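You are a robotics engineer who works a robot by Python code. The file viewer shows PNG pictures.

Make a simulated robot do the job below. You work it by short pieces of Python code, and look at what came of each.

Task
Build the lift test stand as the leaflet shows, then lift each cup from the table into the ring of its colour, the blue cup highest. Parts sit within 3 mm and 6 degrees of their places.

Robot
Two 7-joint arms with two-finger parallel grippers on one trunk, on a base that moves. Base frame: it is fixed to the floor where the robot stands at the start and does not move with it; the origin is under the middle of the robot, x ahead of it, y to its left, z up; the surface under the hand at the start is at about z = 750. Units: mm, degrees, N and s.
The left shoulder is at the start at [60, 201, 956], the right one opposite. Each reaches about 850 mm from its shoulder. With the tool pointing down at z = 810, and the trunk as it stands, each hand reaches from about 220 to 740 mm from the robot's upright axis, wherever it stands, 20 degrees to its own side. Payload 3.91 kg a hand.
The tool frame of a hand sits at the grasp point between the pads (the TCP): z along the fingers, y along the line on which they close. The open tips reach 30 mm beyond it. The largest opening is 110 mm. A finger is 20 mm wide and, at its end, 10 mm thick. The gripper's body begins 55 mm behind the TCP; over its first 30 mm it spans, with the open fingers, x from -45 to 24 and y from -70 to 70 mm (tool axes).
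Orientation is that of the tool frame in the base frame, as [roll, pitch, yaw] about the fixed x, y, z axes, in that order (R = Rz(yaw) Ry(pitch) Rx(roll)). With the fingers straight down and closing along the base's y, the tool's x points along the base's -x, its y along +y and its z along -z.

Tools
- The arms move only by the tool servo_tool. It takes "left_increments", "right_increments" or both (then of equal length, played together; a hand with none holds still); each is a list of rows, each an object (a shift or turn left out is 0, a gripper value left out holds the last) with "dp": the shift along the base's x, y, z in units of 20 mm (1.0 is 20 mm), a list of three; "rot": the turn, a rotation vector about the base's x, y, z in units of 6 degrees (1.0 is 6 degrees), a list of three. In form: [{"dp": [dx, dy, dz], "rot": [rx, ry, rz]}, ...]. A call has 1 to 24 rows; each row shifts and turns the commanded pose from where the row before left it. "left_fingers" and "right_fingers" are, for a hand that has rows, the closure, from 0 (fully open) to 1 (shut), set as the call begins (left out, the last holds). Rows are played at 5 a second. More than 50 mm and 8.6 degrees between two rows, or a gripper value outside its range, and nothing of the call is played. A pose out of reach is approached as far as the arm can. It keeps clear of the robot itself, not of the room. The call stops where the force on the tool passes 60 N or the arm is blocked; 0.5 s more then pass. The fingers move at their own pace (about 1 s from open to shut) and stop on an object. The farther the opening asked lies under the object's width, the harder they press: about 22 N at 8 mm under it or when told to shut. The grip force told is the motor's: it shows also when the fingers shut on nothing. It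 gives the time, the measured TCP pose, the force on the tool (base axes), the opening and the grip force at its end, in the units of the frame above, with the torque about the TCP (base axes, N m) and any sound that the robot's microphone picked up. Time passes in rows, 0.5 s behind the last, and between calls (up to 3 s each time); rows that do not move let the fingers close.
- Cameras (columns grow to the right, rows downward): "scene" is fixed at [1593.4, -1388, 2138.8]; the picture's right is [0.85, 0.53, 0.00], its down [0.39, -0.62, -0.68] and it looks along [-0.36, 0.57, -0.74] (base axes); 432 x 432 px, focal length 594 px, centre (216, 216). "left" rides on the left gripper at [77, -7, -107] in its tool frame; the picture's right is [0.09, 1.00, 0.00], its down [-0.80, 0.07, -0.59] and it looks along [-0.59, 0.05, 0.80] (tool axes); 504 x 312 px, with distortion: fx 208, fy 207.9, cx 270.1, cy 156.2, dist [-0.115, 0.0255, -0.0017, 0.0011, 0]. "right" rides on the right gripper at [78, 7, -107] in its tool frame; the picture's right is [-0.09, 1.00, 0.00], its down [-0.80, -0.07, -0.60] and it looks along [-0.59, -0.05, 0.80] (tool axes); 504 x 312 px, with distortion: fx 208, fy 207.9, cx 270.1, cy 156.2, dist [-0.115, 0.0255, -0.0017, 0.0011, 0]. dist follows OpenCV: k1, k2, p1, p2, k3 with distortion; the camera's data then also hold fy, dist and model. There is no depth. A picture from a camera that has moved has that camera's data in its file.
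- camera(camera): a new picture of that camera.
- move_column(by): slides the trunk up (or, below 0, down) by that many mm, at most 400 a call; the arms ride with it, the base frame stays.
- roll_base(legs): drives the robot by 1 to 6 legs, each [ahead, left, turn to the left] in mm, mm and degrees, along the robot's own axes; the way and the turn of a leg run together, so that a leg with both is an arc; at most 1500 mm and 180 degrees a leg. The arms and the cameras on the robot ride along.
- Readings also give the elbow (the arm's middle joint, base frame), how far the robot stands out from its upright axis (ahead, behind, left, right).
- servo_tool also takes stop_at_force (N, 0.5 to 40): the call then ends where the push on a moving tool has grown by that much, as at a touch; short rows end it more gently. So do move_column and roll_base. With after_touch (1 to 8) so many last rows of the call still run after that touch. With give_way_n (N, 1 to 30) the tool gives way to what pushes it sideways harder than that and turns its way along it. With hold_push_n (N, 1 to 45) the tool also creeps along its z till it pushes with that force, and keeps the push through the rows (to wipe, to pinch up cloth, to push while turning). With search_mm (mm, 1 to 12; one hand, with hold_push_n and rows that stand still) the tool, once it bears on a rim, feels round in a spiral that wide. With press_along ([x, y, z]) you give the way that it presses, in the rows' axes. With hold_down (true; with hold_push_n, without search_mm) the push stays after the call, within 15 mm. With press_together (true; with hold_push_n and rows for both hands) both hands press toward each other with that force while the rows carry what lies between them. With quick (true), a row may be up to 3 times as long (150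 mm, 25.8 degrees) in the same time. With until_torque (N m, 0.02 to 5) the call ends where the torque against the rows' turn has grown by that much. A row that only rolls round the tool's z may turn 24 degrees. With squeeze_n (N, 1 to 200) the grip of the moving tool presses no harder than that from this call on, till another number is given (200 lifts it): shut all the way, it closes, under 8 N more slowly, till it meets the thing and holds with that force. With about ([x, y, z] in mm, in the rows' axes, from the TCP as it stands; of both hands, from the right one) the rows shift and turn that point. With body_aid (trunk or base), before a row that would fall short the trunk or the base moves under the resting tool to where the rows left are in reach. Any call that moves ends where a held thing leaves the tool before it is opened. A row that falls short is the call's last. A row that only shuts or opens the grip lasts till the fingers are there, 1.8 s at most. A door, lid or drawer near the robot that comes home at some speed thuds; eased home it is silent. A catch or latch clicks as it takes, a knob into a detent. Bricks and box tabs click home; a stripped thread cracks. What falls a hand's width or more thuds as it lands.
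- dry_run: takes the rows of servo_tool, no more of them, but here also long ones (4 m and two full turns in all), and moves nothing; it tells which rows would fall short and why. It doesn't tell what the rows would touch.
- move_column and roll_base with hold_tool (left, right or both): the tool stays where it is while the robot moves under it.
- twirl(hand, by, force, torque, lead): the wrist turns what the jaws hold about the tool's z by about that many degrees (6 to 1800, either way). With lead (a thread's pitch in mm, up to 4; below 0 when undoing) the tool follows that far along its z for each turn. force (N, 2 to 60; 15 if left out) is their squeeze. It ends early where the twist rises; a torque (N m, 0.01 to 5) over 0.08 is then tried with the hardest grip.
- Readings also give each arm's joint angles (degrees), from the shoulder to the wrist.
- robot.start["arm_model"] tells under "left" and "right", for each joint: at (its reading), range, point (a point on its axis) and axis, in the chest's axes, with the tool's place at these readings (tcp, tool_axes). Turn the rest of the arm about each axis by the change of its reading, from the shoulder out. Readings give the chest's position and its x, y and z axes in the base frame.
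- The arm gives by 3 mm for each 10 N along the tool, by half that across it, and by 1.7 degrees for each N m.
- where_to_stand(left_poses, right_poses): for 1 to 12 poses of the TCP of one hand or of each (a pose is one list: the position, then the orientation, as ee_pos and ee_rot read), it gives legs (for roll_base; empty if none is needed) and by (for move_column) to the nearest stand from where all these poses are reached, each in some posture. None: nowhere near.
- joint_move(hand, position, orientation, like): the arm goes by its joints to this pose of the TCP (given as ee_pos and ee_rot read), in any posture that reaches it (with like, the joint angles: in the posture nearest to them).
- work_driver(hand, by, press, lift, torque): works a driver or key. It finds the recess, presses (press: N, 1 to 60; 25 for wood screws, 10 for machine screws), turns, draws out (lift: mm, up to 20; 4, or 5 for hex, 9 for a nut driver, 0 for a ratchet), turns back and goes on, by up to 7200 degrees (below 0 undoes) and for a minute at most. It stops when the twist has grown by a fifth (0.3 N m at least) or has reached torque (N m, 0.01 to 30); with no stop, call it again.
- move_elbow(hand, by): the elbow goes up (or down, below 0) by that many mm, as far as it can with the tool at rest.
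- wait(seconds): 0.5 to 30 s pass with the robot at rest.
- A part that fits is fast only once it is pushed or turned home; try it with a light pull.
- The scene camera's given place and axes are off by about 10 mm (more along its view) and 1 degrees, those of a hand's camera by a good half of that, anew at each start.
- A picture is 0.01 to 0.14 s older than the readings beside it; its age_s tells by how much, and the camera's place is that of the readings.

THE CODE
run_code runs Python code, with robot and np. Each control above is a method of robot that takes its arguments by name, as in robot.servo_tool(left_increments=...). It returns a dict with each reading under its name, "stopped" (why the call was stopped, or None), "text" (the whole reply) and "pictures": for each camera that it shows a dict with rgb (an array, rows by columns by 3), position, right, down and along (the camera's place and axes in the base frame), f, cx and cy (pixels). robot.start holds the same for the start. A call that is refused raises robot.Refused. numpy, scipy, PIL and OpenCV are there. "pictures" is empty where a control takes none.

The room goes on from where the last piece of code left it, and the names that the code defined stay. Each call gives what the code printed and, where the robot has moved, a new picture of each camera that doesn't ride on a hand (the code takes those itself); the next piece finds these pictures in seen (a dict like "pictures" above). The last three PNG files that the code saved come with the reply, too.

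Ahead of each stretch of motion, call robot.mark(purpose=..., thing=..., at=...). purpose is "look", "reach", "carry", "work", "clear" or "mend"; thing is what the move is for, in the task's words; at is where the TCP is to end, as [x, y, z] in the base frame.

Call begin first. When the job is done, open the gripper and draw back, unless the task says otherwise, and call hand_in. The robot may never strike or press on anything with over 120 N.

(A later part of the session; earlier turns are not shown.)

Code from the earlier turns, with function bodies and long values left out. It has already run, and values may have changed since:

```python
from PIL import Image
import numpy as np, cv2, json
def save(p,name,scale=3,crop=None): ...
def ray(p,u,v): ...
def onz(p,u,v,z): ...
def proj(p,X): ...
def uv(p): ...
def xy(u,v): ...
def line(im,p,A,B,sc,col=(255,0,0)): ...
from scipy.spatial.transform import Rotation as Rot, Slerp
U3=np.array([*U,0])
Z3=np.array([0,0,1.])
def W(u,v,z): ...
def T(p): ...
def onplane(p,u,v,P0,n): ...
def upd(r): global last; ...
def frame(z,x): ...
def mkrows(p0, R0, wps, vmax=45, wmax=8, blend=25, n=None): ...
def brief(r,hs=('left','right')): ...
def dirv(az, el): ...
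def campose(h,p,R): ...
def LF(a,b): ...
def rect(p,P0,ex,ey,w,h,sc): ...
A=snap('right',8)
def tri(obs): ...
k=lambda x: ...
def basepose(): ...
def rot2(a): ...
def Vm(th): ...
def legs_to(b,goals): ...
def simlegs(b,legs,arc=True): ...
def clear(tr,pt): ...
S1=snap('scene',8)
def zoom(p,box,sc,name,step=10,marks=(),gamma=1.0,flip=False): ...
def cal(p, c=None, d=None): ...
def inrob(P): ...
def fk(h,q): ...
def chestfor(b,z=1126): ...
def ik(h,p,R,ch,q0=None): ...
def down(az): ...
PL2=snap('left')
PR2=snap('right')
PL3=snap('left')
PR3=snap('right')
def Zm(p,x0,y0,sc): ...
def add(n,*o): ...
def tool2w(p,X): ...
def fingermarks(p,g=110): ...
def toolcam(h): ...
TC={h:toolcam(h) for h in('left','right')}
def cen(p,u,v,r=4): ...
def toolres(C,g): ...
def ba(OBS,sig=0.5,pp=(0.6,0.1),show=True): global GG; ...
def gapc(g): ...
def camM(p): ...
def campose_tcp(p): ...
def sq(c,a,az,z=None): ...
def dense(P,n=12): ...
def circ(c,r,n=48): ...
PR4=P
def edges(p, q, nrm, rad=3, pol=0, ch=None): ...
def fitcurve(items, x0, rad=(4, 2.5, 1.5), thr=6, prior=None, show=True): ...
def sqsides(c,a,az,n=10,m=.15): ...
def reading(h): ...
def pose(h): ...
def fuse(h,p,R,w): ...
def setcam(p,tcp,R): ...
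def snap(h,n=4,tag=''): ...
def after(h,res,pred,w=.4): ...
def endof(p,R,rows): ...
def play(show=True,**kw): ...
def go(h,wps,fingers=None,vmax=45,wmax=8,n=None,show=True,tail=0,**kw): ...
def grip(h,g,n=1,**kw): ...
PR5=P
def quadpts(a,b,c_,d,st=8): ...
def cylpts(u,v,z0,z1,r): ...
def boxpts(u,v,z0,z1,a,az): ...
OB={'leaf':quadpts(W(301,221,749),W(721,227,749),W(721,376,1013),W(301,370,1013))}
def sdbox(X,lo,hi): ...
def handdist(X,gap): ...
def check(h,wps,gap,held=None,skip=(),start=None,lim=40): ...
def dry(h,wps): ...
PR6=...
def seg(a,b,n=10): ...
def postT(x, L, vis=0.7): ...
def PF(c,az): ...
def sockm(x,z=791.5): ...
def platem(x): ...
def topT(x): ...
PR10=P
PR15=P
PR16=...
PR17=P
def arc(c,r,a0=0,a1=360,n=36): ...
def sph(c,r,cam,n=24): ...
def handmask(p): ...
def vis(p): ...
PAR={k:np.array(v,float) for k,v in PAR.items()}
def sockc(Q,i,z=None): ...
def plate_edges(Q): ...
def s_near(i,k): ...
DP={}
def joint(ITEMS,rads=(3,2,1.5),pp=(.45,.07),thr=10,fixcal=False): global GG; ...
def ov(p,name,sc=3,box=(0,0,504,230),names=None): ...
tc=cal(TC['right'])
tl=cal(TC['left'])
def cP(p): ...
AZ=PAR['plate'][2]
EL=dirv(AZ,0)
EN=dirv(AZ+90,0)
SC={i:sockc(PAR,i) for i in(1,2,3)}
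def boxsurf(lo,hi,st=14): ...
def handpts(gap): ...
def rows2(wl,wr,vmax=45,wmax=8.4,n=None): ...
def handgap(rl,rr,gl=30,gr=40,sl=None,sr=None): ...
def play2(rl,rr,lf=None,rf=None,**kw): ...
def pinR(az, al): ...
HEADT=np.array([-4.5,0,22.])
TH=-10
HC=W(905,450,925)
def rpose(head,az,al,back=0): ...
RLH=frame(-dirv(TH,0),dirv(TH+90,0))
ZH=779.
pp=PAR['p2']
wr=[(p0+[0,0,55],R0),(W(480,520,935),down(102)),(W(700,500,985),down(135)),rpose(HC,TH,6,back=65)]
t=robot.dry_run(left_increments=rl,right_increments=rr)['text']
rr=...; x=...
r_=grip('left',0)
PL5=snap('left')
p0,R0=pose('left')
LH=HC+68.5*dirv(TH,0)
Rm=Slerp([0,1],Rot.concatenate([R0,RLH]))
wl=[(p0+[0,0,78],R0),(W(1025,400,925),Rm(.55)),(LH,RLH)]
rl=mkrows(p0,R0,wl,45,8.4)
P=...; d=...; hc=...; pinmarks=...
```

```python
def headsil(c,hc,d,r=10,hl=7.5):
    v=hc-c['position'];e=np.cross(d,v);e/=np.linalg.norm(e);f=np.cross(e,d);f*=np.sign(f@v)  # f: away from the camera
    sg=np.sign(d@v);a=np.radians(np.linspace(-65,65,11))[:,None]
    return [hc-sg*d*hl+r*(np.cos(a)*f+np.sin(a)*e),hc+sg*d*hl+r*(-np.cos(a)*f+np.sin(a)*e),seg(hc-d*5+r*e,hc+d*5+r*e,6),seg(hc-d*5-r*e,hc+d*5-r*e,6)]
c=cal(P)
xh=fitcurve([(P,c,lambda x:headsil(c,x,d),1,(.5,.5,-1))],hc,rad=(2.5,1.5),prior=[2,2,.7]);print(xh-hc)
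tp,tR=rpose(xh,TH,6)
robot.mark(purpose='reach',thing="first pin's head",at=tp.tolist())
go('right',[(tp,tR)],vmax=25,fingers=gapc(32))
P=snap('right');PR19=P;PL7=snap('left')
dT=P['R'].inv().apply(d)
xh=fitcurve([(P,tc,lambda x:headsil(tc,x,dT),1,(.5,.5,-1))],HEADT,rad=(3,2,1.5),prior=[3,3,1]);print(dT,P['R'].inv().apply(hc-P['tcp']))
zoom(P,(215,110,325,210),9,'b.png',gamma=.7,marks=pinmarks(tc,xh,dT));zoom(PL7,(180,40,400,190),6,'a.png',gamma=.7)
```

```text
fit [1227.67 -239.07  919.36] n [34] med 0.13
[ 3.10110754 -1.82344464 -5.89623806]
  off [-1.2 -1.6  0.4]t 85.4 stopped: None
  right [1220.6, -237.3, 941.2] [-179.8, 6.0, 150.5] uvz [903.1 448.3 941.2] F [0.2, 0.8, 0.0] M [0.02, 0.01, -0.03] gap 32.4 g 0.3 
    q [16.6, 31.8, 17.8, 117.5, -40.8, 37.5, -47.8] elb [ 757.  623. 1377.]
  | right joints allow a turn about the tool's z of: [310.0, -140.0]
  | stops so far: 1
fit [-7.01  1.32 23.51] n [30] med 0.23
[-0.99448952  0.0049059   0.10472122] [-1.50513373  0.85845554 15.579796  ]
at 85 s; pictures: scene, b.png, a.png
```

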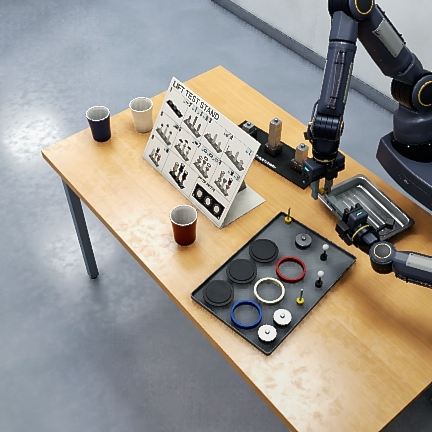

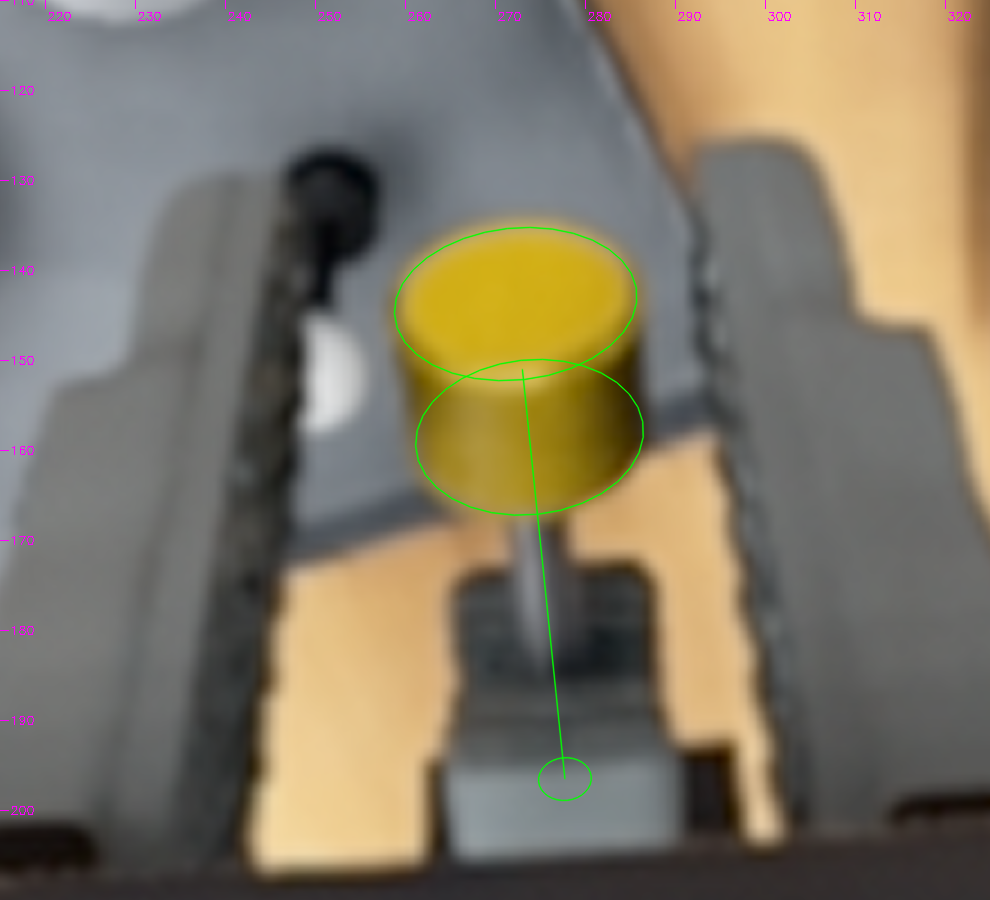

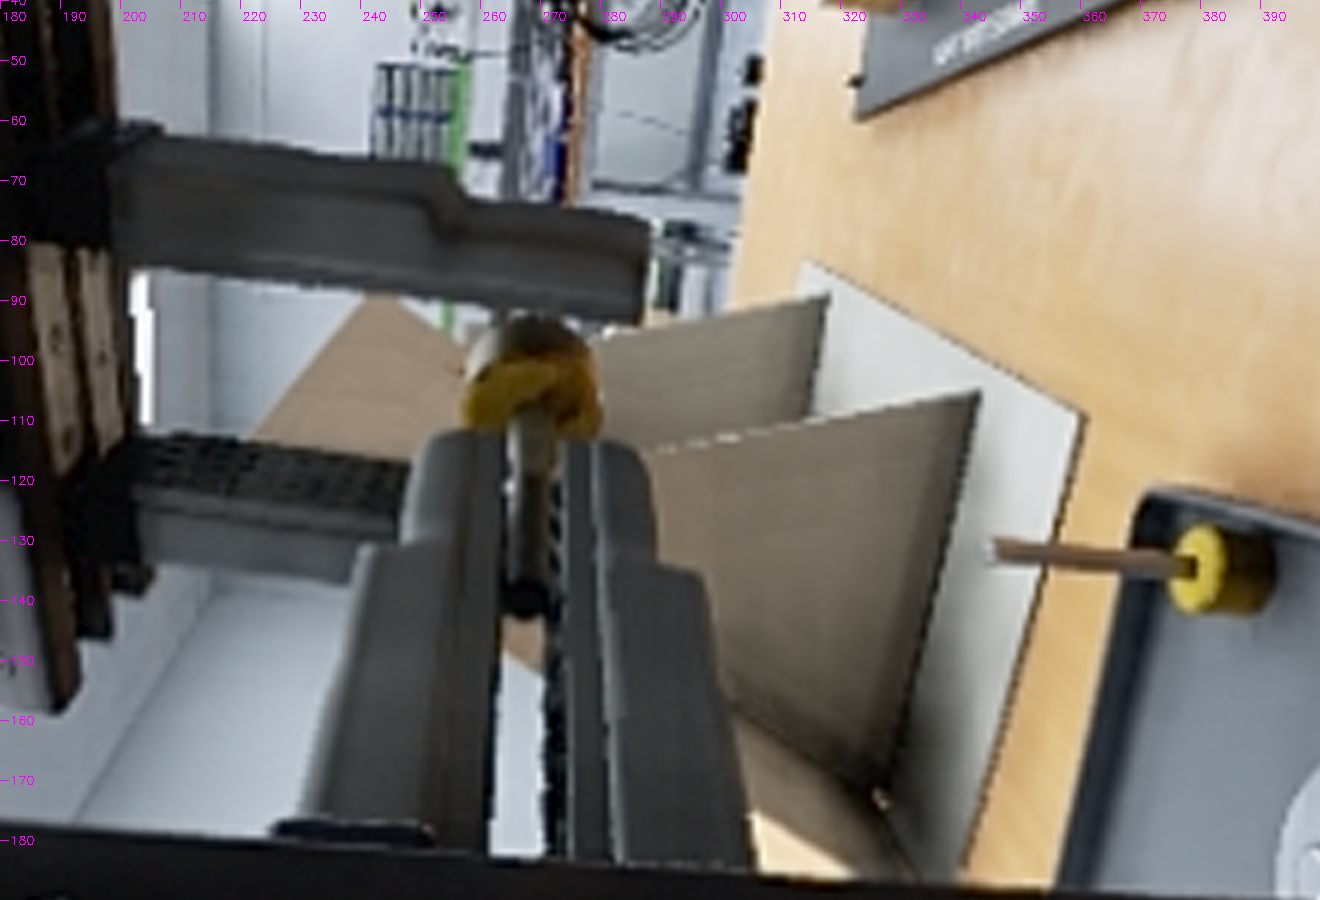

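```python
xh=fitcurve([(P,tc,lambda x:headsil(tc,np.array([x[0],x[1],15.5]),dT,x[2],x[3]),1,(.5,.5,-1))],[-1.5,1,10,7.5],rad=(3,2,1.5))
p0,R0=pose('right');dd=R0.apply(np.array([xh[0],xh[1],15.5])-HEADT)
go('right',[(p0+dd,R0)],n=1)
r_=grip('right',0)
assert 17<r_['right_finger_gap']<23
PL8=snap('left');PR20=snap('right');brief(r_,('left',))
r_=grip('left',26)
PL9=snap('left');P=snap('right');PR21=P
Image.fromarray(np.hstack([zoom(p,(230,110,310,210),9,None,gamma=.7,marks=pinmarks(tc,HEADT,dT)) for p in(PR20,PR21)])).save('b.png')
Image.fromarray(np.hstack([zoom(p,(225,60,305,160),9,None,gamma=.7,marks=pinmarks(cal(p),tool2w(P,HEADT),P['R'].apply(dT))) for p in(PL8,PL9)])).save('a.png')
```

```text
fit [-1.55  1.58  9.11  7.42] n [30] med 0.11
  off [ 1.3 -0.3  0.5]t 86.1 stopped: None
  right [1220.4, -233.6, 947.3] [-179.8, 6.0, 150.5] uvz [901.7 451.7 947.3] F [-0.1, -0.3, -1.2] M [0.03, 0.0, -0.02] gap 32.4 g 0.1 
    q [17.3, 30.5, 18.4, 117.8, -39.9, 38.3, -48.8] elb [ 757.  627. 1378.]
  | right joints allow a turn about the tool's z of: [310.0, -140.0]
  | stops so far: 1
  off [0.6 0.3 0.7]t 86.8 stopped: None
  right [1220.0, -233.1, 947.6] [-179.9, 6.1, 150.4] uvz [901.1 452.  947.6] F [-0.7, -0.4, -0.4] M [0.01, -0.04, -0.02] gap 18.5 g 22.0 
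    q [17.4, 30.5, 18.5, 117.8, -39.8, 38.4, -49.0] elb [ 754.  631. 1382.]
  | right joints allow a turn about the tool's z of: [310.0, -140.0]
  | stops so far: 1
t 86.8 stopped: None
  left [1281.7, -268.1, 926.1] [-90.0, -0.2, 60.9] uvz [970.9 439.5 926.1] F [-0.6, 1.0, 0.0] M [-0.04, 0.01, 0.01] gap 4.8 g 22.1 
    q [35.7, 104.1, 59.9, 91.8, -10.2, 33.8, -18.6] elb [1456.  526.  982.]
  | right joints allow a turn about the tool's z of: [310.0, -140.0]
  | stops so far: 1
  off [-0.7  1.2  1.3]t 87.8 stopped: None
  left [1281.9, -268.5, 926.5] [-90.0, -0.2, 60.9] uvz [971.2 439.2 926.5] F [0.4, 0.5, 0.5] M [0.01, -0.03, 0.0] gap 25.9 g 0.1 
    q [35.7, 104.1, 59.9, 91.8, -10.1, 33.8, -18.5] elb [1456.  526.  982.]
  | left joints allow a turn about the tool's z of: [170.0, -240.0]
  | stops so far: 1
at 88 s; pictures: scene, b.png, a.png
```

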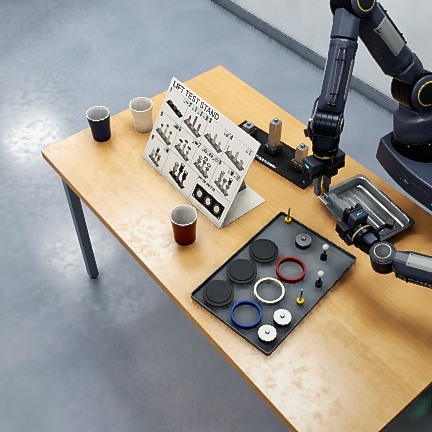

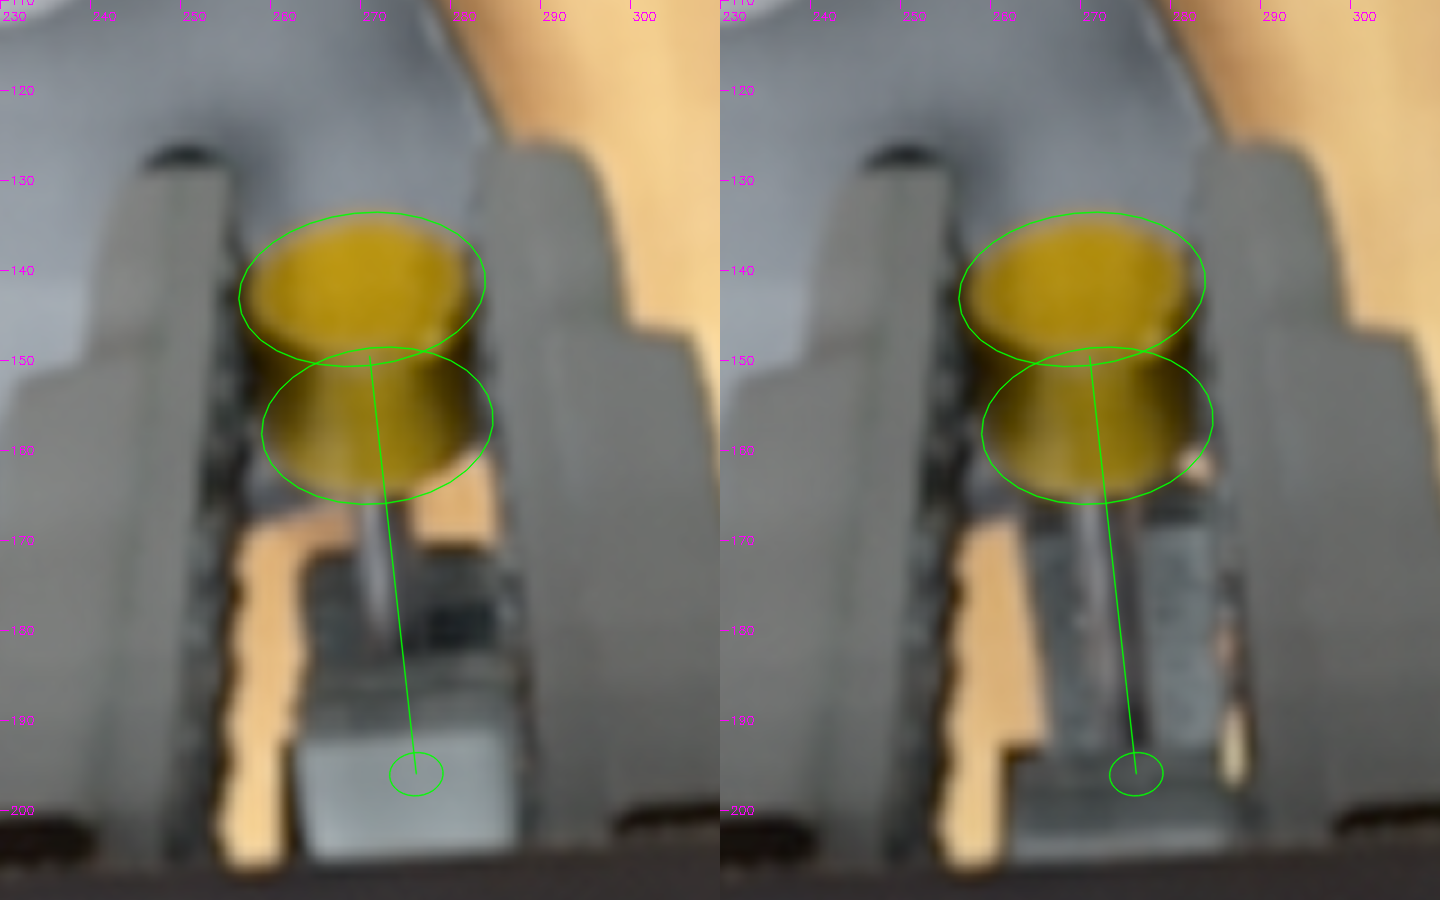

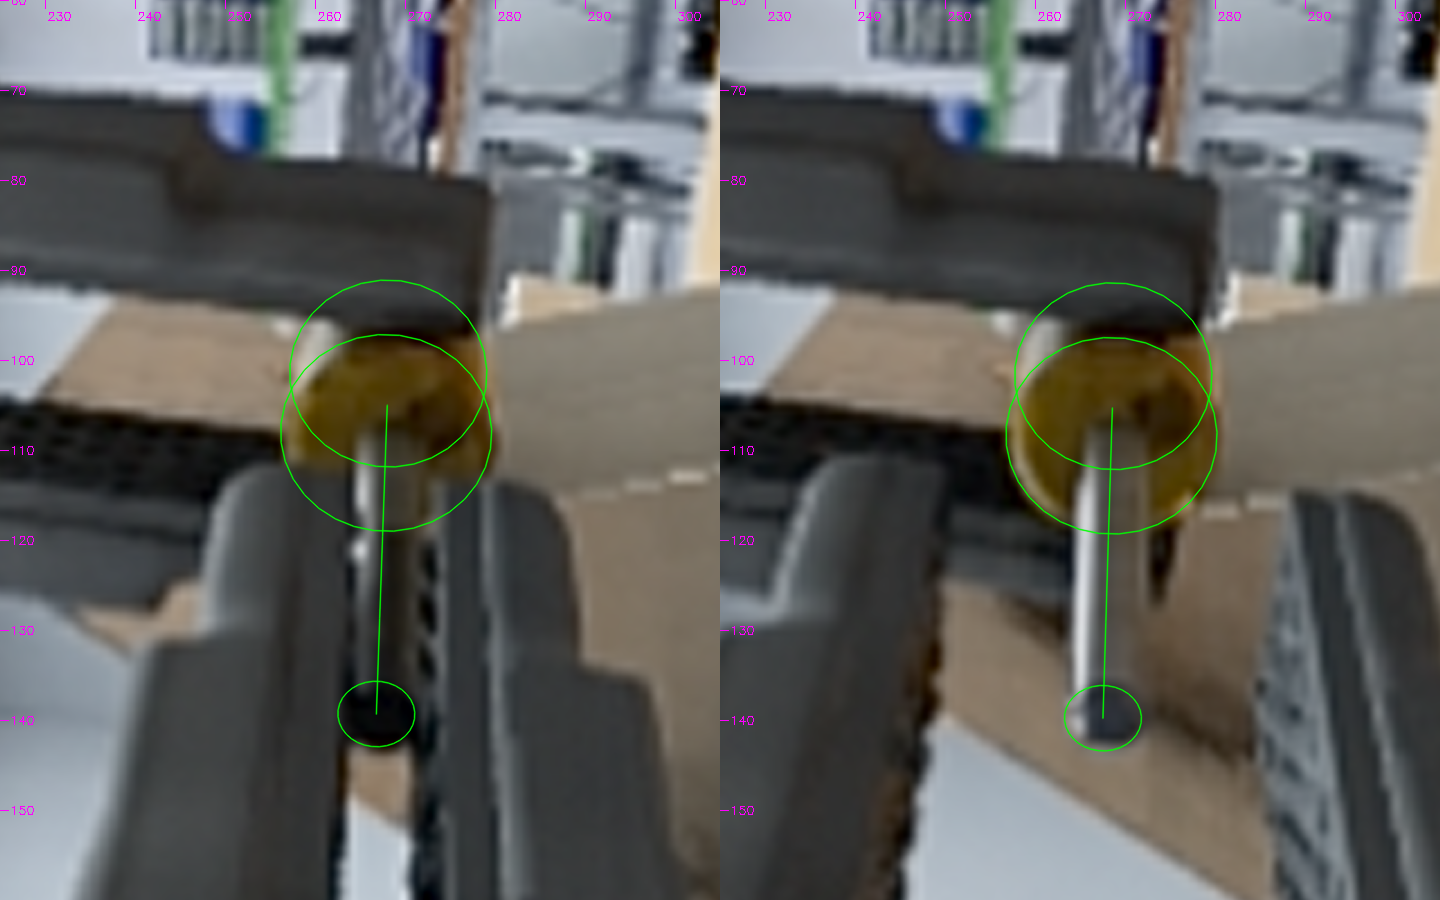

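```python
HOLE={i:np.r_[(SC[i]-22*EN)[:2],ZH] for i in(1,2,3)}
PINBOX=([-63,-10,12],[4,10,33])
def pinpath(i,al,first=None):
    h=HOLE[i];u_=T(h)[0]
    w=[rpose(HC-22*dirv(TH,0),TH,6),rpose(W(850,465,950),TH-50,6)]
    w+=[rpose(W(850+(u_+25-850)*.5,485,960),TH-135,al),rpose(h-60*EN+[0,0,165]+10*U3,AZ+90-360+38,al)]
    return w,[rpose(h-70*EN+[0,0,55],AZ+90,al),rpose(h-64*EN,AZ+90,al)]
def leftnext(k_,az=90):
    p0,R0=pose('left');pp=PAR[k_];Rm=Slerp([0,1],Rot.concatenate([R0,down(az)]))
    return [(p0+50*dirv(TH,0),R0),(W((1040+pp[0])/2+20,(420+pp[1])/2,925),Rm(.5)),(W(pp[0],pp[1],872),down(az))]
w1,w2=pinpath(1,6);wl=leftnext('p3')
check('right',w1+w2,19,held=PINBOX);check('left',wl,26)
rl,rr=rows2(wl,w1,wmax=8.5);print(len(rl),handgap(rl,rr,26,19))
print([max(np.linalg.norm(r_['rot'])*6 for r_ in rr),max(np.linalg.norm(r_['dp'])*20 for r_ in rr)])
rl,rr=rows2(wl,w1+w2,n=24);print(robot.dry_run(left_increments=rl,right_increments=rr)['text'])
```

```text
clearance {('leaf', 'cam'): (-15, [474.0, 474.0, 903.0]), ('s1', 'held'): (5, [468.0, 475.0, 800.0]), ('post1', 'held'): (14, [468.0, 475.0, 800.0]), ('leaf', 'wrist'): (22, [468.0, 475.0, 800.0]), ('leaf', 'body'): (32, [513.0, 482.0, 968.0])}
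clearance {('p3', 'fing'): (27, [1069.0, 231.0, 872.0])}
28 [62, 85, 104, 115, 126, 135, 146, 158, 173, 191, 210, 232, 256, 279, 298, 311, 325, 342, 354, 359, 366, 376, 388, 401, 415, 430, 443, 450]
[np.float64(8.216470686640749), np.float64(21.749481229343065)]
every row is in reach
at 88 s; pictures: scene
```

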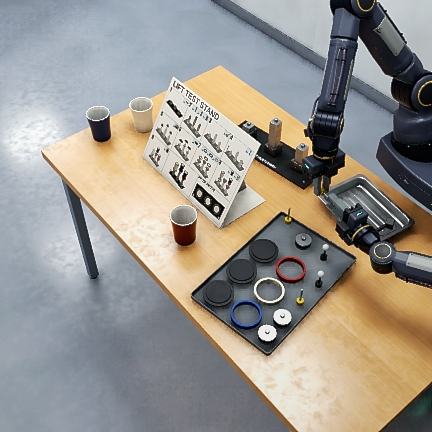

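```python
def hp(i,back,z,side=0): q=HOLE[i]-back*EN+side*EL;q[2]=z;return q
def pinpath(i,al):
    u_=T(HOLE[i])[0]
    w=[rpose(HC-24*dirv(TH,0),TH-2,6),rpose(W(850,465,945),TH-50,6),rpose(W(850+(u_+25-850)*.55,480,950),TH-120,al),rpose(hp(i,82,925,10),-190,al)]
    return w,[rpose(hp(i,84,850,5),-203,al),rpose(hp(i,76,803),-232,al),rpose(hp(i,64,ZH),AZ+90,al)]
for i in(1,2,3):
    w1,w2=pinpath(i,6);check('right',w1+w2,19,held=PINBOX);print(len(mkrows(*pose('right'),w1,45,8.5)),len(mkrows(*w1[-1],w2,45,8.5)))
```

```text
clearance {('s1', 'held'): (5, [468.0, 475.0, 800.0]), ('leaf', 'body'): (9, [482.0, 461.0, 897.0]), ('post1', 'held'): (14, [468.0, 475.0, 800.0]), ('leaf', 'wrist'): (18, [473.0, 465.0, 825.0]), ('leaf', 'cam'): (24, [471.0, 468.0, 817.0])}
24 11
clearance {('rib1', 'cam'): (2, [584.0, 486.0, 813.0]), ('s2', 'held'): (5, [582.0, 491.0, 800.0]), ('post2', 'held'): (14, [582.0, 491.0, 800.0]), ('leaf', 'body'): (23, [596.0, 477.0, 897.0]), ('leaf', 'wrist'): (32, [587.0, 481.0, 825.0]), ('leaf', 'cam'): (36, [585.0, 484.0, 817.0]), ('post2', 'body'): (39, [582.0, 491.0, 800.0])}
24 11
clearance {('s3', 'held'): (5, [696.0, 507.0, 800.0]), ('post3', 'held'): (14, [696.0, 507.0, 800.0]), ('leaf', 'body'): (37, [710.0, 494.0, 897.0]), ('post3', 'body'): (39, [696.0, 507.0, 800.0])}
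24 11
at 88 s; pictures: none, as the robot has not moved
```

```python
f2=tri([(cP(PR3),179.8,93.8),(cal(PL7),343.2,105.5),(cP(PR5),85,47.3),(cP(PR6),1024/2.5-.5,104/2.5-.5)]);print(T(f2[0]),f2[1])
for p,q in((PR3,(154.5,163.5)),(PL2,(115/2.5,424/2.5)),(PR5,(0,113)),(PR4,(0,157))): print(T(onplane(cP(p),*q,f2[0],dirv(1,0))).round())
print([T(onplane(cP(PR3),*q,W(720,376,1015),np.cross(dirv(1,0),dirv(91,60.5)))).round() for q in[(0,181.5),(155,169.5)]],T(tri([(cP(S1),260.6,143.5),(cal(A),116.7,173.5),(cP(PL2),122/2.5-.5,449/2.5-.5)])[0]),T(tri([(cP(S1),173,76),(cal(A),436,132.7),(cP(PR2),157/2.5-.5,627/2.5-.5)])[0]))
OB['rib1']=quadpts(W(635,227,750),W(635,405,750),W(635,344,952),W(635,343,952));OB['rib0']=quadpts(W(381,223,750),W(381,401,750),W(381,340,952),W(381,339,952))
def pinpath(i,al):
    u_=T(HOLE[i])[0];b={1:66,2:74,3:76}[i]
    w=[rpose(HC-24*dirv(TH,0),TH-2,6),rpose(W(850,465,945),TH-50,6),rpose(W(850+(u_+25-850)*.55,490,950),TH-120,al),rpose(hp(i,b-6,925,10),-190,al)]
    return w,[rpose(hp(i,b+2,850,5),-203,al),rpose(hp(i,68,803),-232,al),rpose(hp(i,63,ZH),AZ+90,al)]
for i in(1,2,3):
    w1,w2=pinpath(i,6);check('right',w1+w2,19,held=PINBOX)
```

```text
[635.88360951 405.48370999 753.33214357] [1.4, 1.7, 0.2, 0.6]
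[637. 343. 951.]
[637. 345. 950.]
[636. 375. 858.]
[637. 350. 942.]
[array([339., 359., 996.]), array([ 672.,  367., 1001.])] [ 722.93906104  376.16866933 1014.15263567] [ 300.35079124  371.78456417 1013.5854165 ]
clearance {('s1', 'held'): (4, [467.0, 476.0, 800.0]), ('post1', 'held'): (12, [468.0, 475.0, 805.0]), ('leaf', 'wrist'): (23, [467.0, 476.0, 800.0]), ('leaf', 'body'): (26, [480.0, 479.0, 897.0]), ('leaf', 'cam'): (28, [469.0, 474.0, 813.0])}
clearance {('s2', 'held'): (4, [581.0, 492.0, 800.0]), ('post2', 'held'): (12, [582.0, 491.0, 805.0]), ('rib1', 'cam'): (19, [583.0, 491.0, 809.0]), ('leaf', 'body'): (32, [595.0, 487.0, 897.0]), ('post2', 'body'): (34, [585.0, 489.0, 821.0]), ('leaf', 'wrist'): (37, [582.0, 491.0, 805.0])}
clearance {('s3', 'held'): (4, [695.0, 508.0, 800.0]), ('post3', 'held'): (12, [696.0, 507.0, 805.0]), ('post3', 'body'): (38, [697.0, 507.0, 809.0])}
at 88 s; pictures: none, as the robot has not moved
```

```python
def carrypin(i,wl,name):
    w1,w2=pinpath(i,6)
    rl,rr=rows2(wl,w1,wmax=8.5,n=24);hg=handgap(rl,rr,26,19);print('hands',min(hg))
    t=robot.dry_run(left_increments=rl,right_increments=rr)['text'];print(t);assert t.startswith('every')
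    robot.mark(purpose='carry',thing=name,at=w2[-1][0].tolist())
    r_=play2(rl,rr);assert not r_['stopped']
    check('right',w2,19,held=PINBOX)
    assert dry('right',w2)
    return go('right',w2,wmax=8.4)
carrypin(1,leftnext('p3'),'first pin')
P=snap('right');PR22=P
def sockfront(c0,az=None):
    az=AZ if az is None else az;F=PF(c0,az);return [seg(F(-19,-22,0),F(19,-22,0)),seg(F(-22,-19,0),F(-22,10,0)),seg(F(22,-19,0),F(22,10,0))]
def holecirc(h,r=3): t=np.linspace(0,2*np.pi,25);return h+r*(np.outer(np.cos(t),EL)+np.outer(np.sin(t),Z3))
c=cal(P)
zoom(P,(235,125,320,215),14,'b.png',gamma=.5,marks=pinmarks(tc,HEADT,dT)[2:3]+[proj(c,holecirc(HOLE[1])),proj(c,dense(sq(SC[1],44,AZ)))]);save(P,'c.png',2.5)
```

```text
hands 63
every row is in reach
  off [-1.3  2.1  0.1]  off [-0.9 -0.7  0.6]t 93.2 stopped: None
  left [1303.8, -494.8, 872.1] [-179.9, 0.0, 70.5] uvz [1066.9  232.9  872.1] F [0.4, 0.1, -0.5] M [0.03, 0.01, -0.03] gap 25.9 g 0.1 
    q [-17.0, 81.9, 9.3, 42.2, -30.9, 66.1, 34.1] elb [1233.  471. 1206.]
  right [835.5, -63.1, 947.0] [179.9, 6.2, -28.9] uvz [482. 485. 947.] F [0.1, -0.1, -0.4] M [0.01, -0.03, -0.04] gap 18.5 g 22.0 
    q [35.3, 35.8, -22.8, 78.3, -4.6, 47.7, 50.3] elb [ 702.  633. 1344.]
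  | left joints allow a turn about the tool's z of: [210.0, -150.0]
  | right joints allow a turn about the tool's z of: [160.0, -250.0]
  | stops so far: 1
clearance {('s1', 'held'): (4, [467.0, 476.0, 800.0]), ('post1', 'held'): (12, [468.0, 475.0, 805.0]), ('leaf', 'wrist'): (23, [467.0, 476.0, 800.0]), ('leaf', 'body'): (26, [479.0, 477.0, 882.0]), ('leaf', 'cam'): (28, [469.0, 474.0, 812.0])}
dry: every row is in reach
  off [-0.2  0.2 -0.5]t 96.5 stopped: None
  right [818.6, -66.5, 799.9] [-179.9, 6.0, -101.2] uvz [467.2 476.2 799.9] F [-0.1, 0.3, 0.2] M [0.01, -0.03, -0.02] gap 18.5 g 22.0 
    q [36.5, 61.8, -35.5, 60.9, 17.3, 49.9, 111.5] elb [ 683.  553. 1217.]
  | right joints allow a turn about the tool's z of: [70.0, -320.0]
  | stops so far: 1
at 96 s; pictures: scene, b.png, c.png
```

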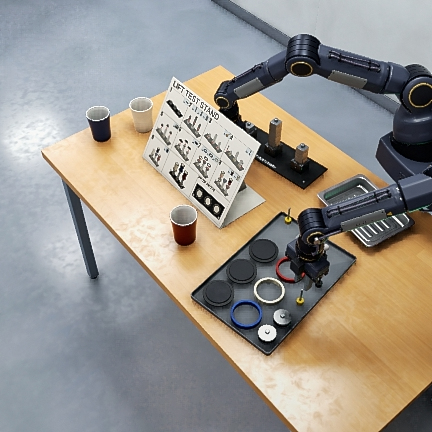

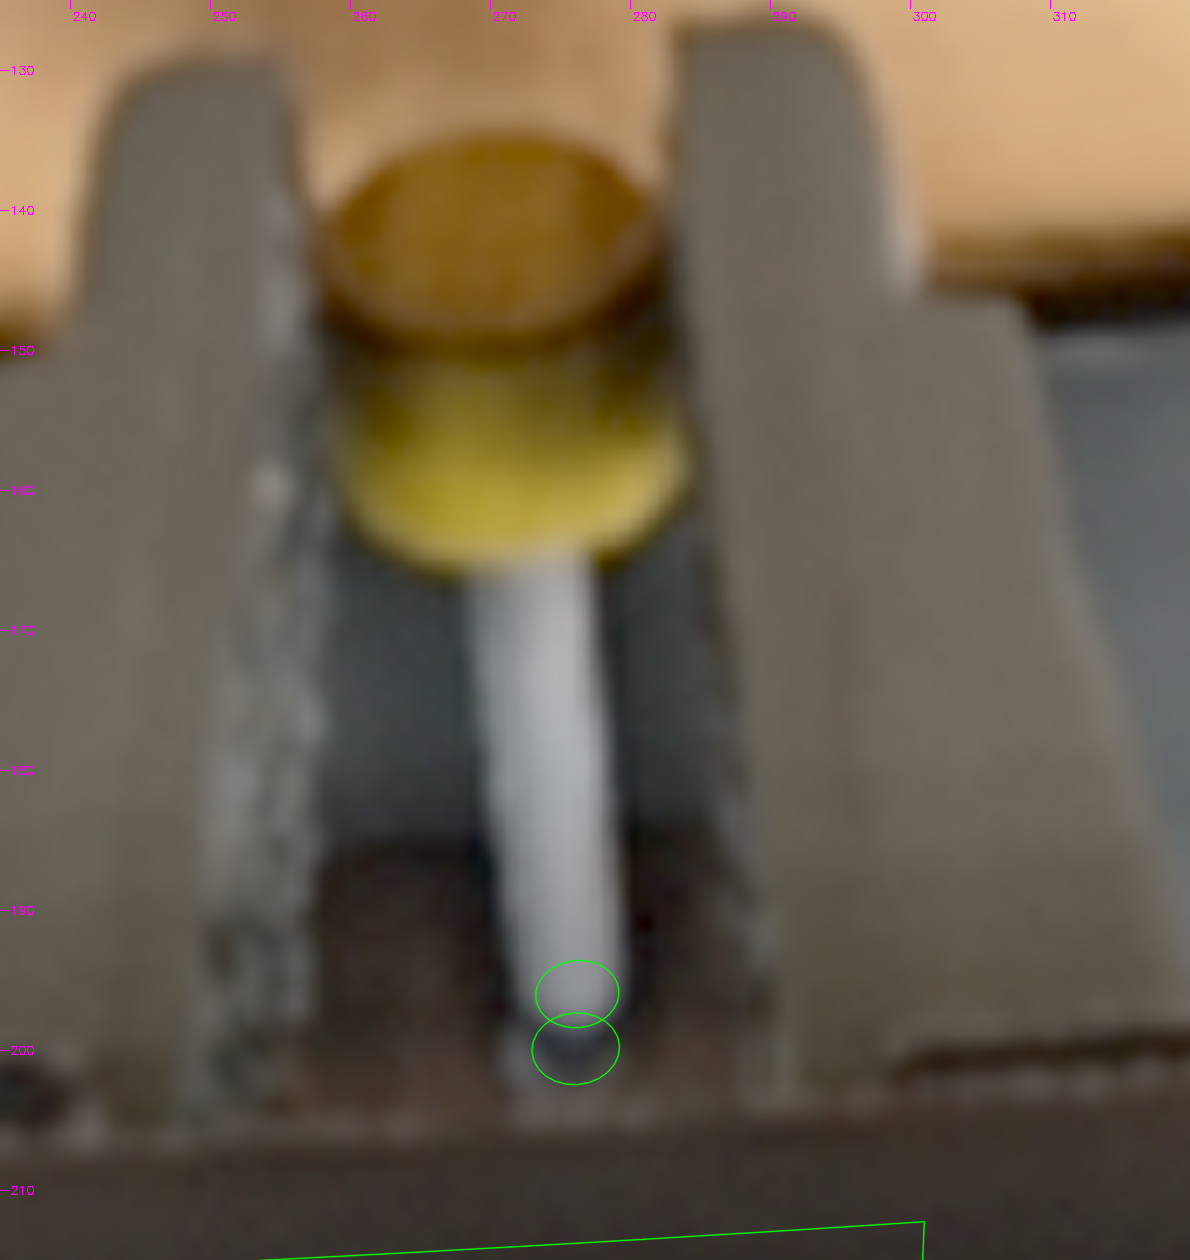

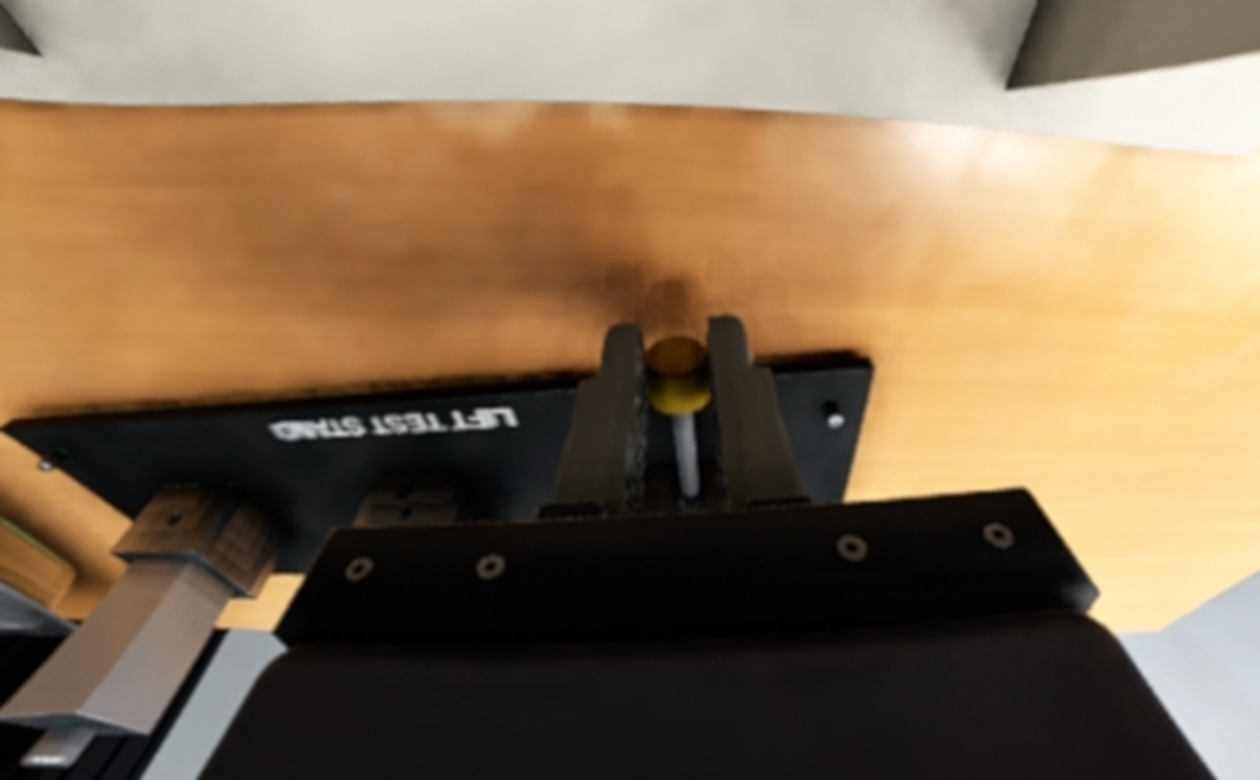

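```python
P=snap('right',16);PR22=P;c=cal(P)
def facem(i,z0=758.5):
    F=PF(SC[i],AZ);h=z0-SC[i][2];return dense(np.array([F(-22,-22,0),F(22,-22,0),F(22,-22,h),F(-22,-22,h),F(-22,-22,0)]))
ms=[proj(c,holecirc(HOLE[i])) for i in(1,2,3)]+[proj(c,facem(i)) for i in(1,2,3)]
zoom(P,(35,180,200,240),9,'a.png',gamma=.45,marks=ms)
Image.fromarray(np.hstack([zoom(P,(255,175,295,210),18,None,gamma=.4,marks=m) for m in([],ms+pinmarks(tc,HEADT,dT)[2:3])])).save('b.png')
zoom(P,(300,130,370,205),12,'c.png',gamma=.5,marks=[proj(c,L) for L in plate_edges(PAR)])
```

```text
at 96 s; pictures: a.png, b.png, c.png
```

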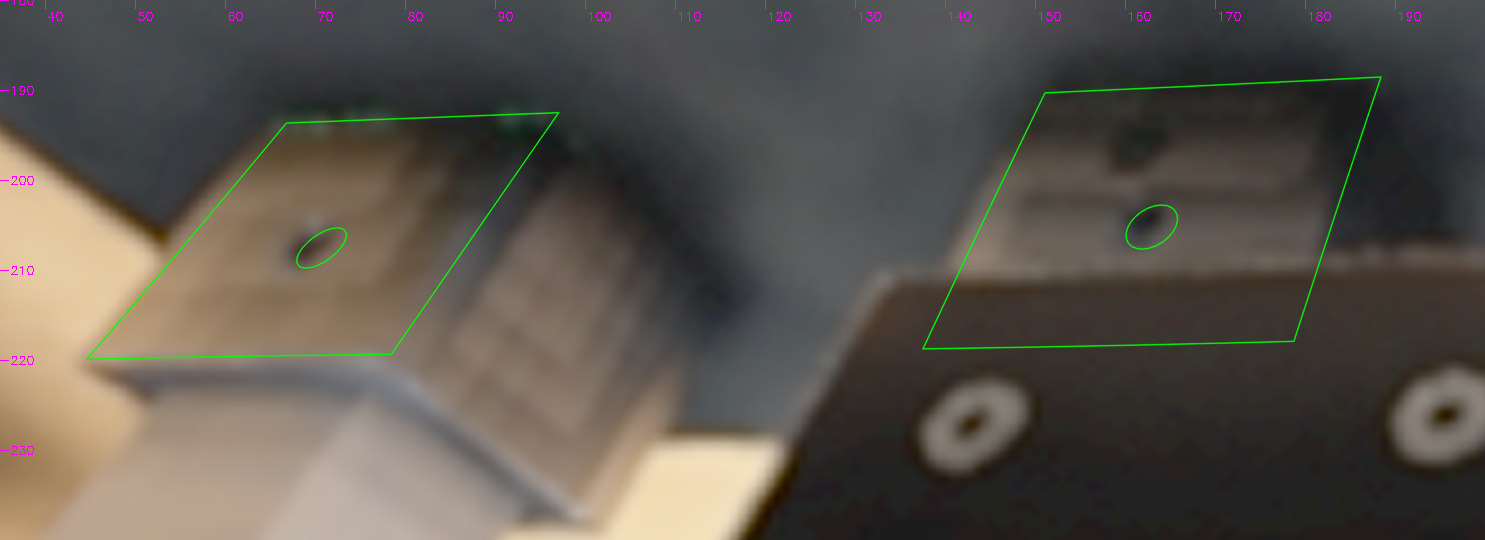

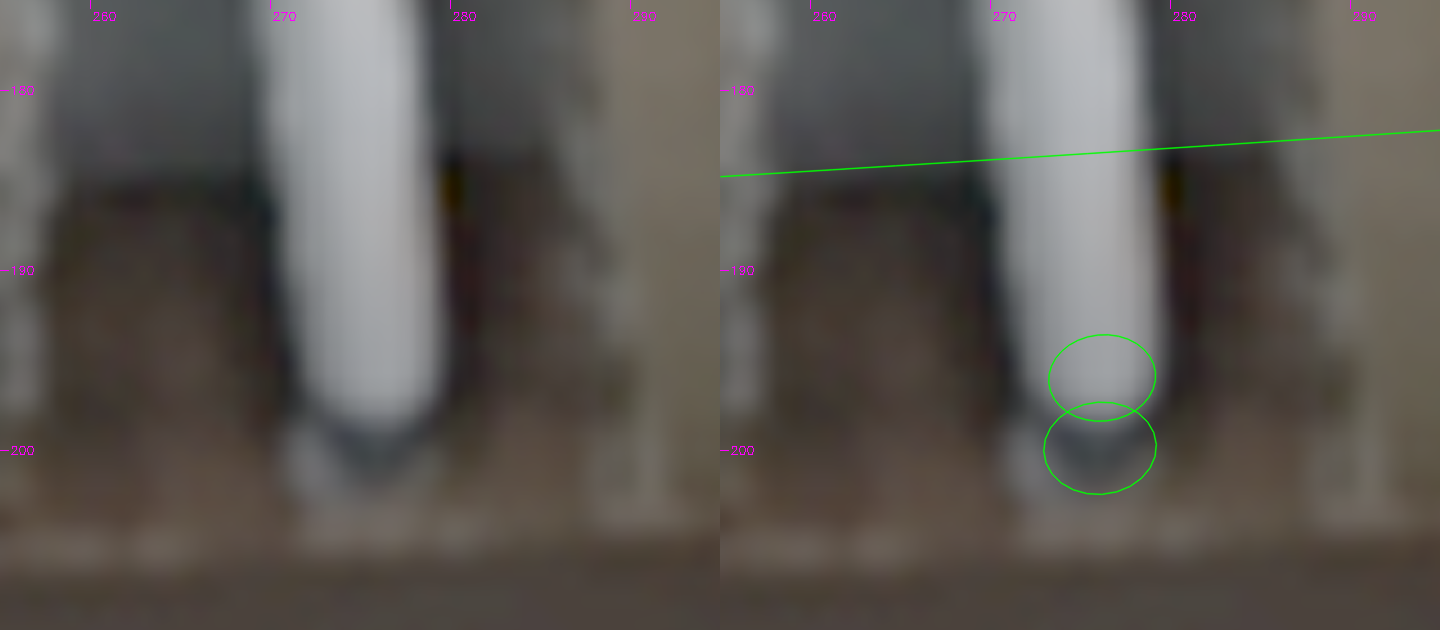

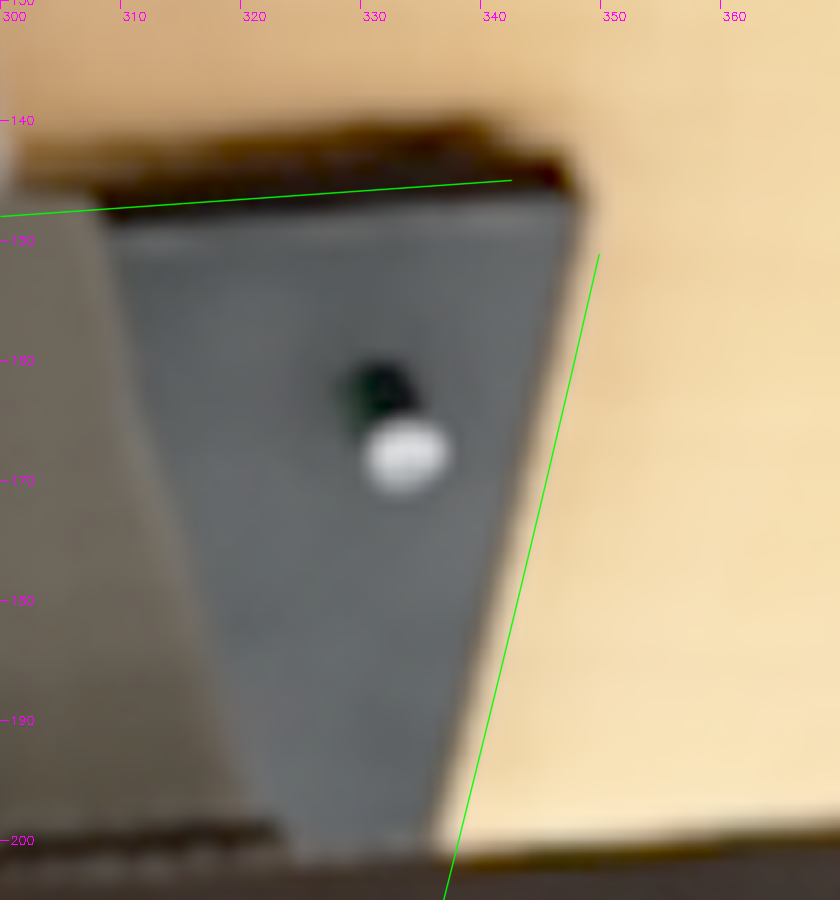

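```python
robot.mark(purpose='work',thing='first pin into the left socket',at=(pose('right')[0]+55*EN).tolist())
def slide(L,first=np.zeros(3),f=5,st=4.):
    n=int(np.ceil(L/st));rows=[{'dp':(EN*L/n/20).tolist()} for i in range(n)];rows[0]['dp']=((EN*L/n*.5+first)/20).tolist()
    p0=pose('right')[0];r_=play(right_increments=rows,stop_at_force=f);print('went',((reading('right')[0]-p0)@np.stack([EL,EN,Z3],1)).round(1),'force',(np.array(r_['right_force'])@np.stack([EL,EN,Z3],1)).round(1));return r_
r_=slide(61,first=-.4*Z3+.3*EL)
P=snap('right',8);PR23=P;c=cal(P)
zoom(P,(215,105,330,215),11,'a.png',gamma=.5,marks=[proj(c,facem(1))]+pinmarks(tc,HEADT,dT)[:2])
```

```text
off [-10.6 -54.5   0.1]t 97.8 stopped: stopped in row 4 (right hand): the force on the tool changed by as much as was asked; the commanded pose now lies on the row's line, as far along as the tool got
  right [820.0, -63.3, 799.6] [-180.0, 5.8, -101.1] uvz [467.4 479.7 799.6] F [0.2, -1.8, -0.8] M [-0.03, -0.01, -0.01] gap 18.5 g 21.7 
    q [36.7, 61.4, -35.2, 61.8, 17.5, 49.2, 110.8] elb [ 680.  558. 1218.]
  | right joints allow a turn about the tool's z of: [70.0, -320.0]
  | stops so far: 1
  | stopped in row 4 (right hand): the force on the tool changed by as much as was asked; the commanded pose now lies on the row's line, as far along as the tool got
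went [ 0.7  3.6 -0.3] force [ 0.6 -1.7 -0.8]
at 98 s; pictures: scene, a.png
```

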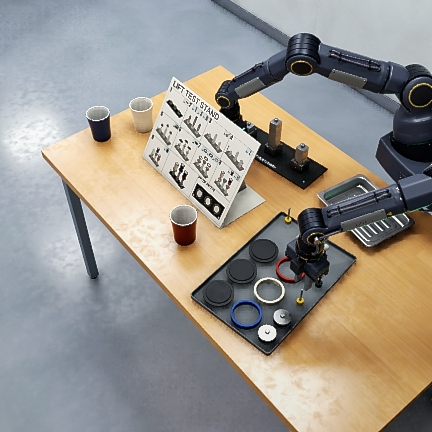

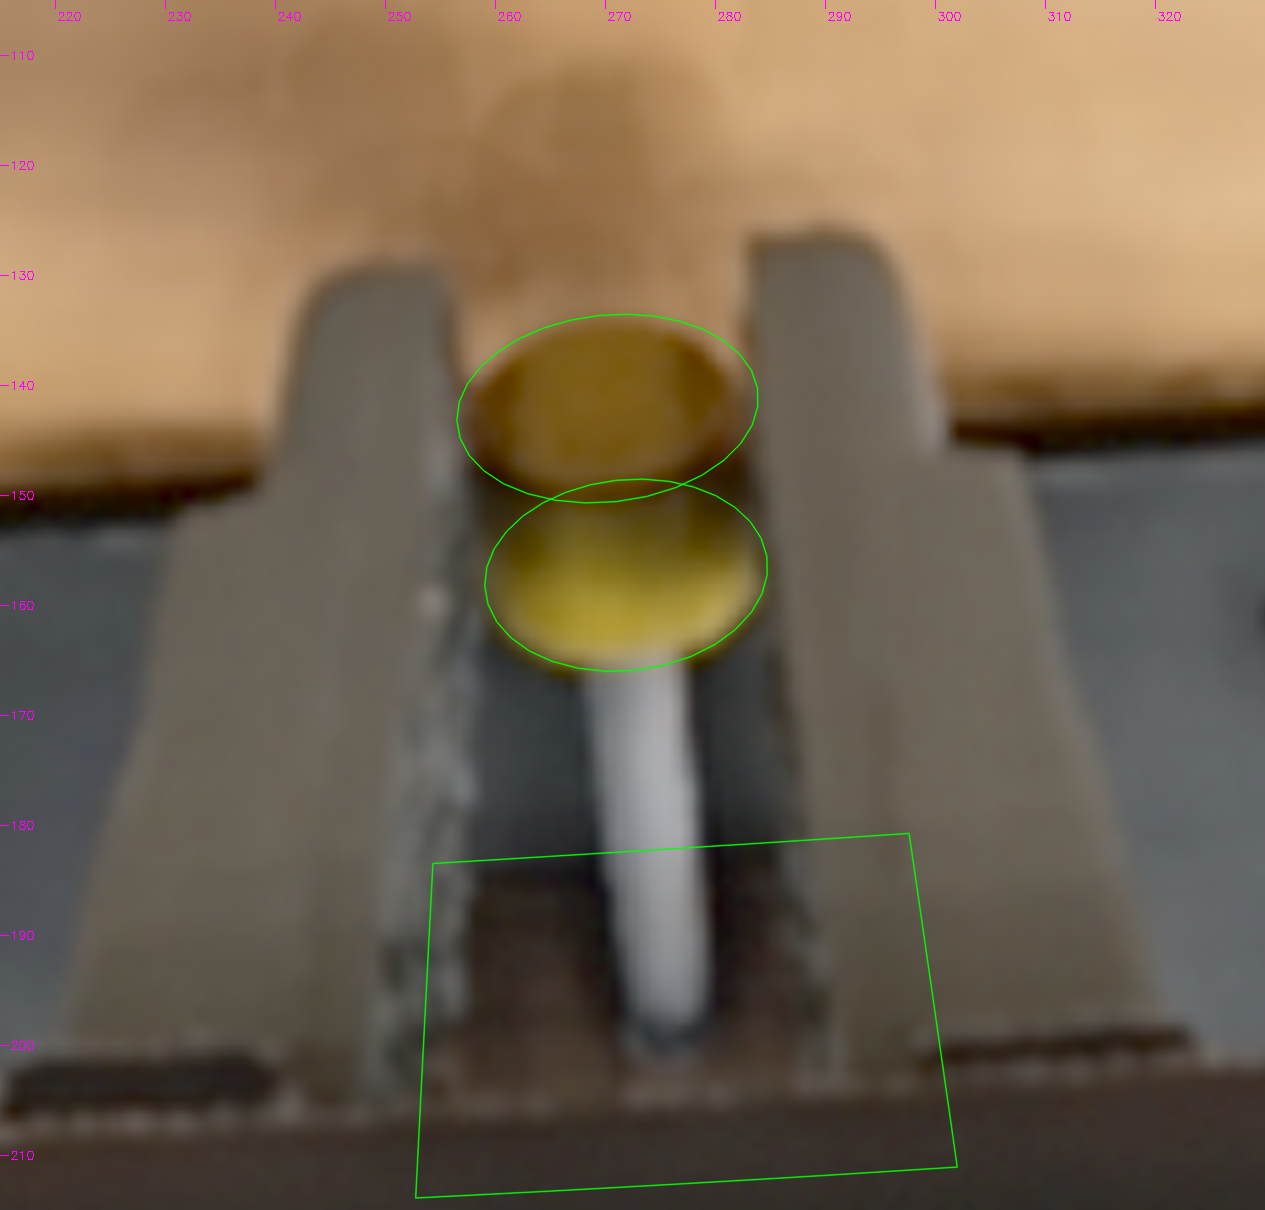

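```python
P=snap('right',24);PR23=P;c=cal(P)
ms=[proj(c,holecirc(HOLE[i])) for i in(1,2,3)]+[proj(c,facem(i)) for i in(1,2,3)]
zoom(P,(35,180,200,240),9,'a.png',gamma=.45,marks=ms)
def st(p,box,sc,marks=()):
    q=dict(p);q['rgb']=np.clip(p['rgb'].astype(float)*5,0,255).astype(np.uint8);return zoom(q,box,sc,None,gamma=.7,marks=marks)
Image.fromarray(np.hstack([st(PR22,(260,180,290,210),20),st(P,(260,180,290,210),20),st(P,(260,180,290,210),20,ms+pinmarks(tc,HEADT,dT)[2:3])])).save('b.png')
print(proj(c,[HOLE[1],HOLE[1]+Z3,HOLE[1]+EL]),proj(tc,HEADT+57.5*dT),(tool2w(P,HEADT+57.5*dT)-HOLE[1])@np.stack([EL,EN,Z3],1))
```

```text
[[276.61762194 198.55864853]
 [276.6567494  199.42131763]
 [275.55907341 198.62186883]] [[276.20031655 195.94639038]] [ 0.21804416 -2.12338718 -1.47946658]
at 98 s; pictures: a.png, b.png
```

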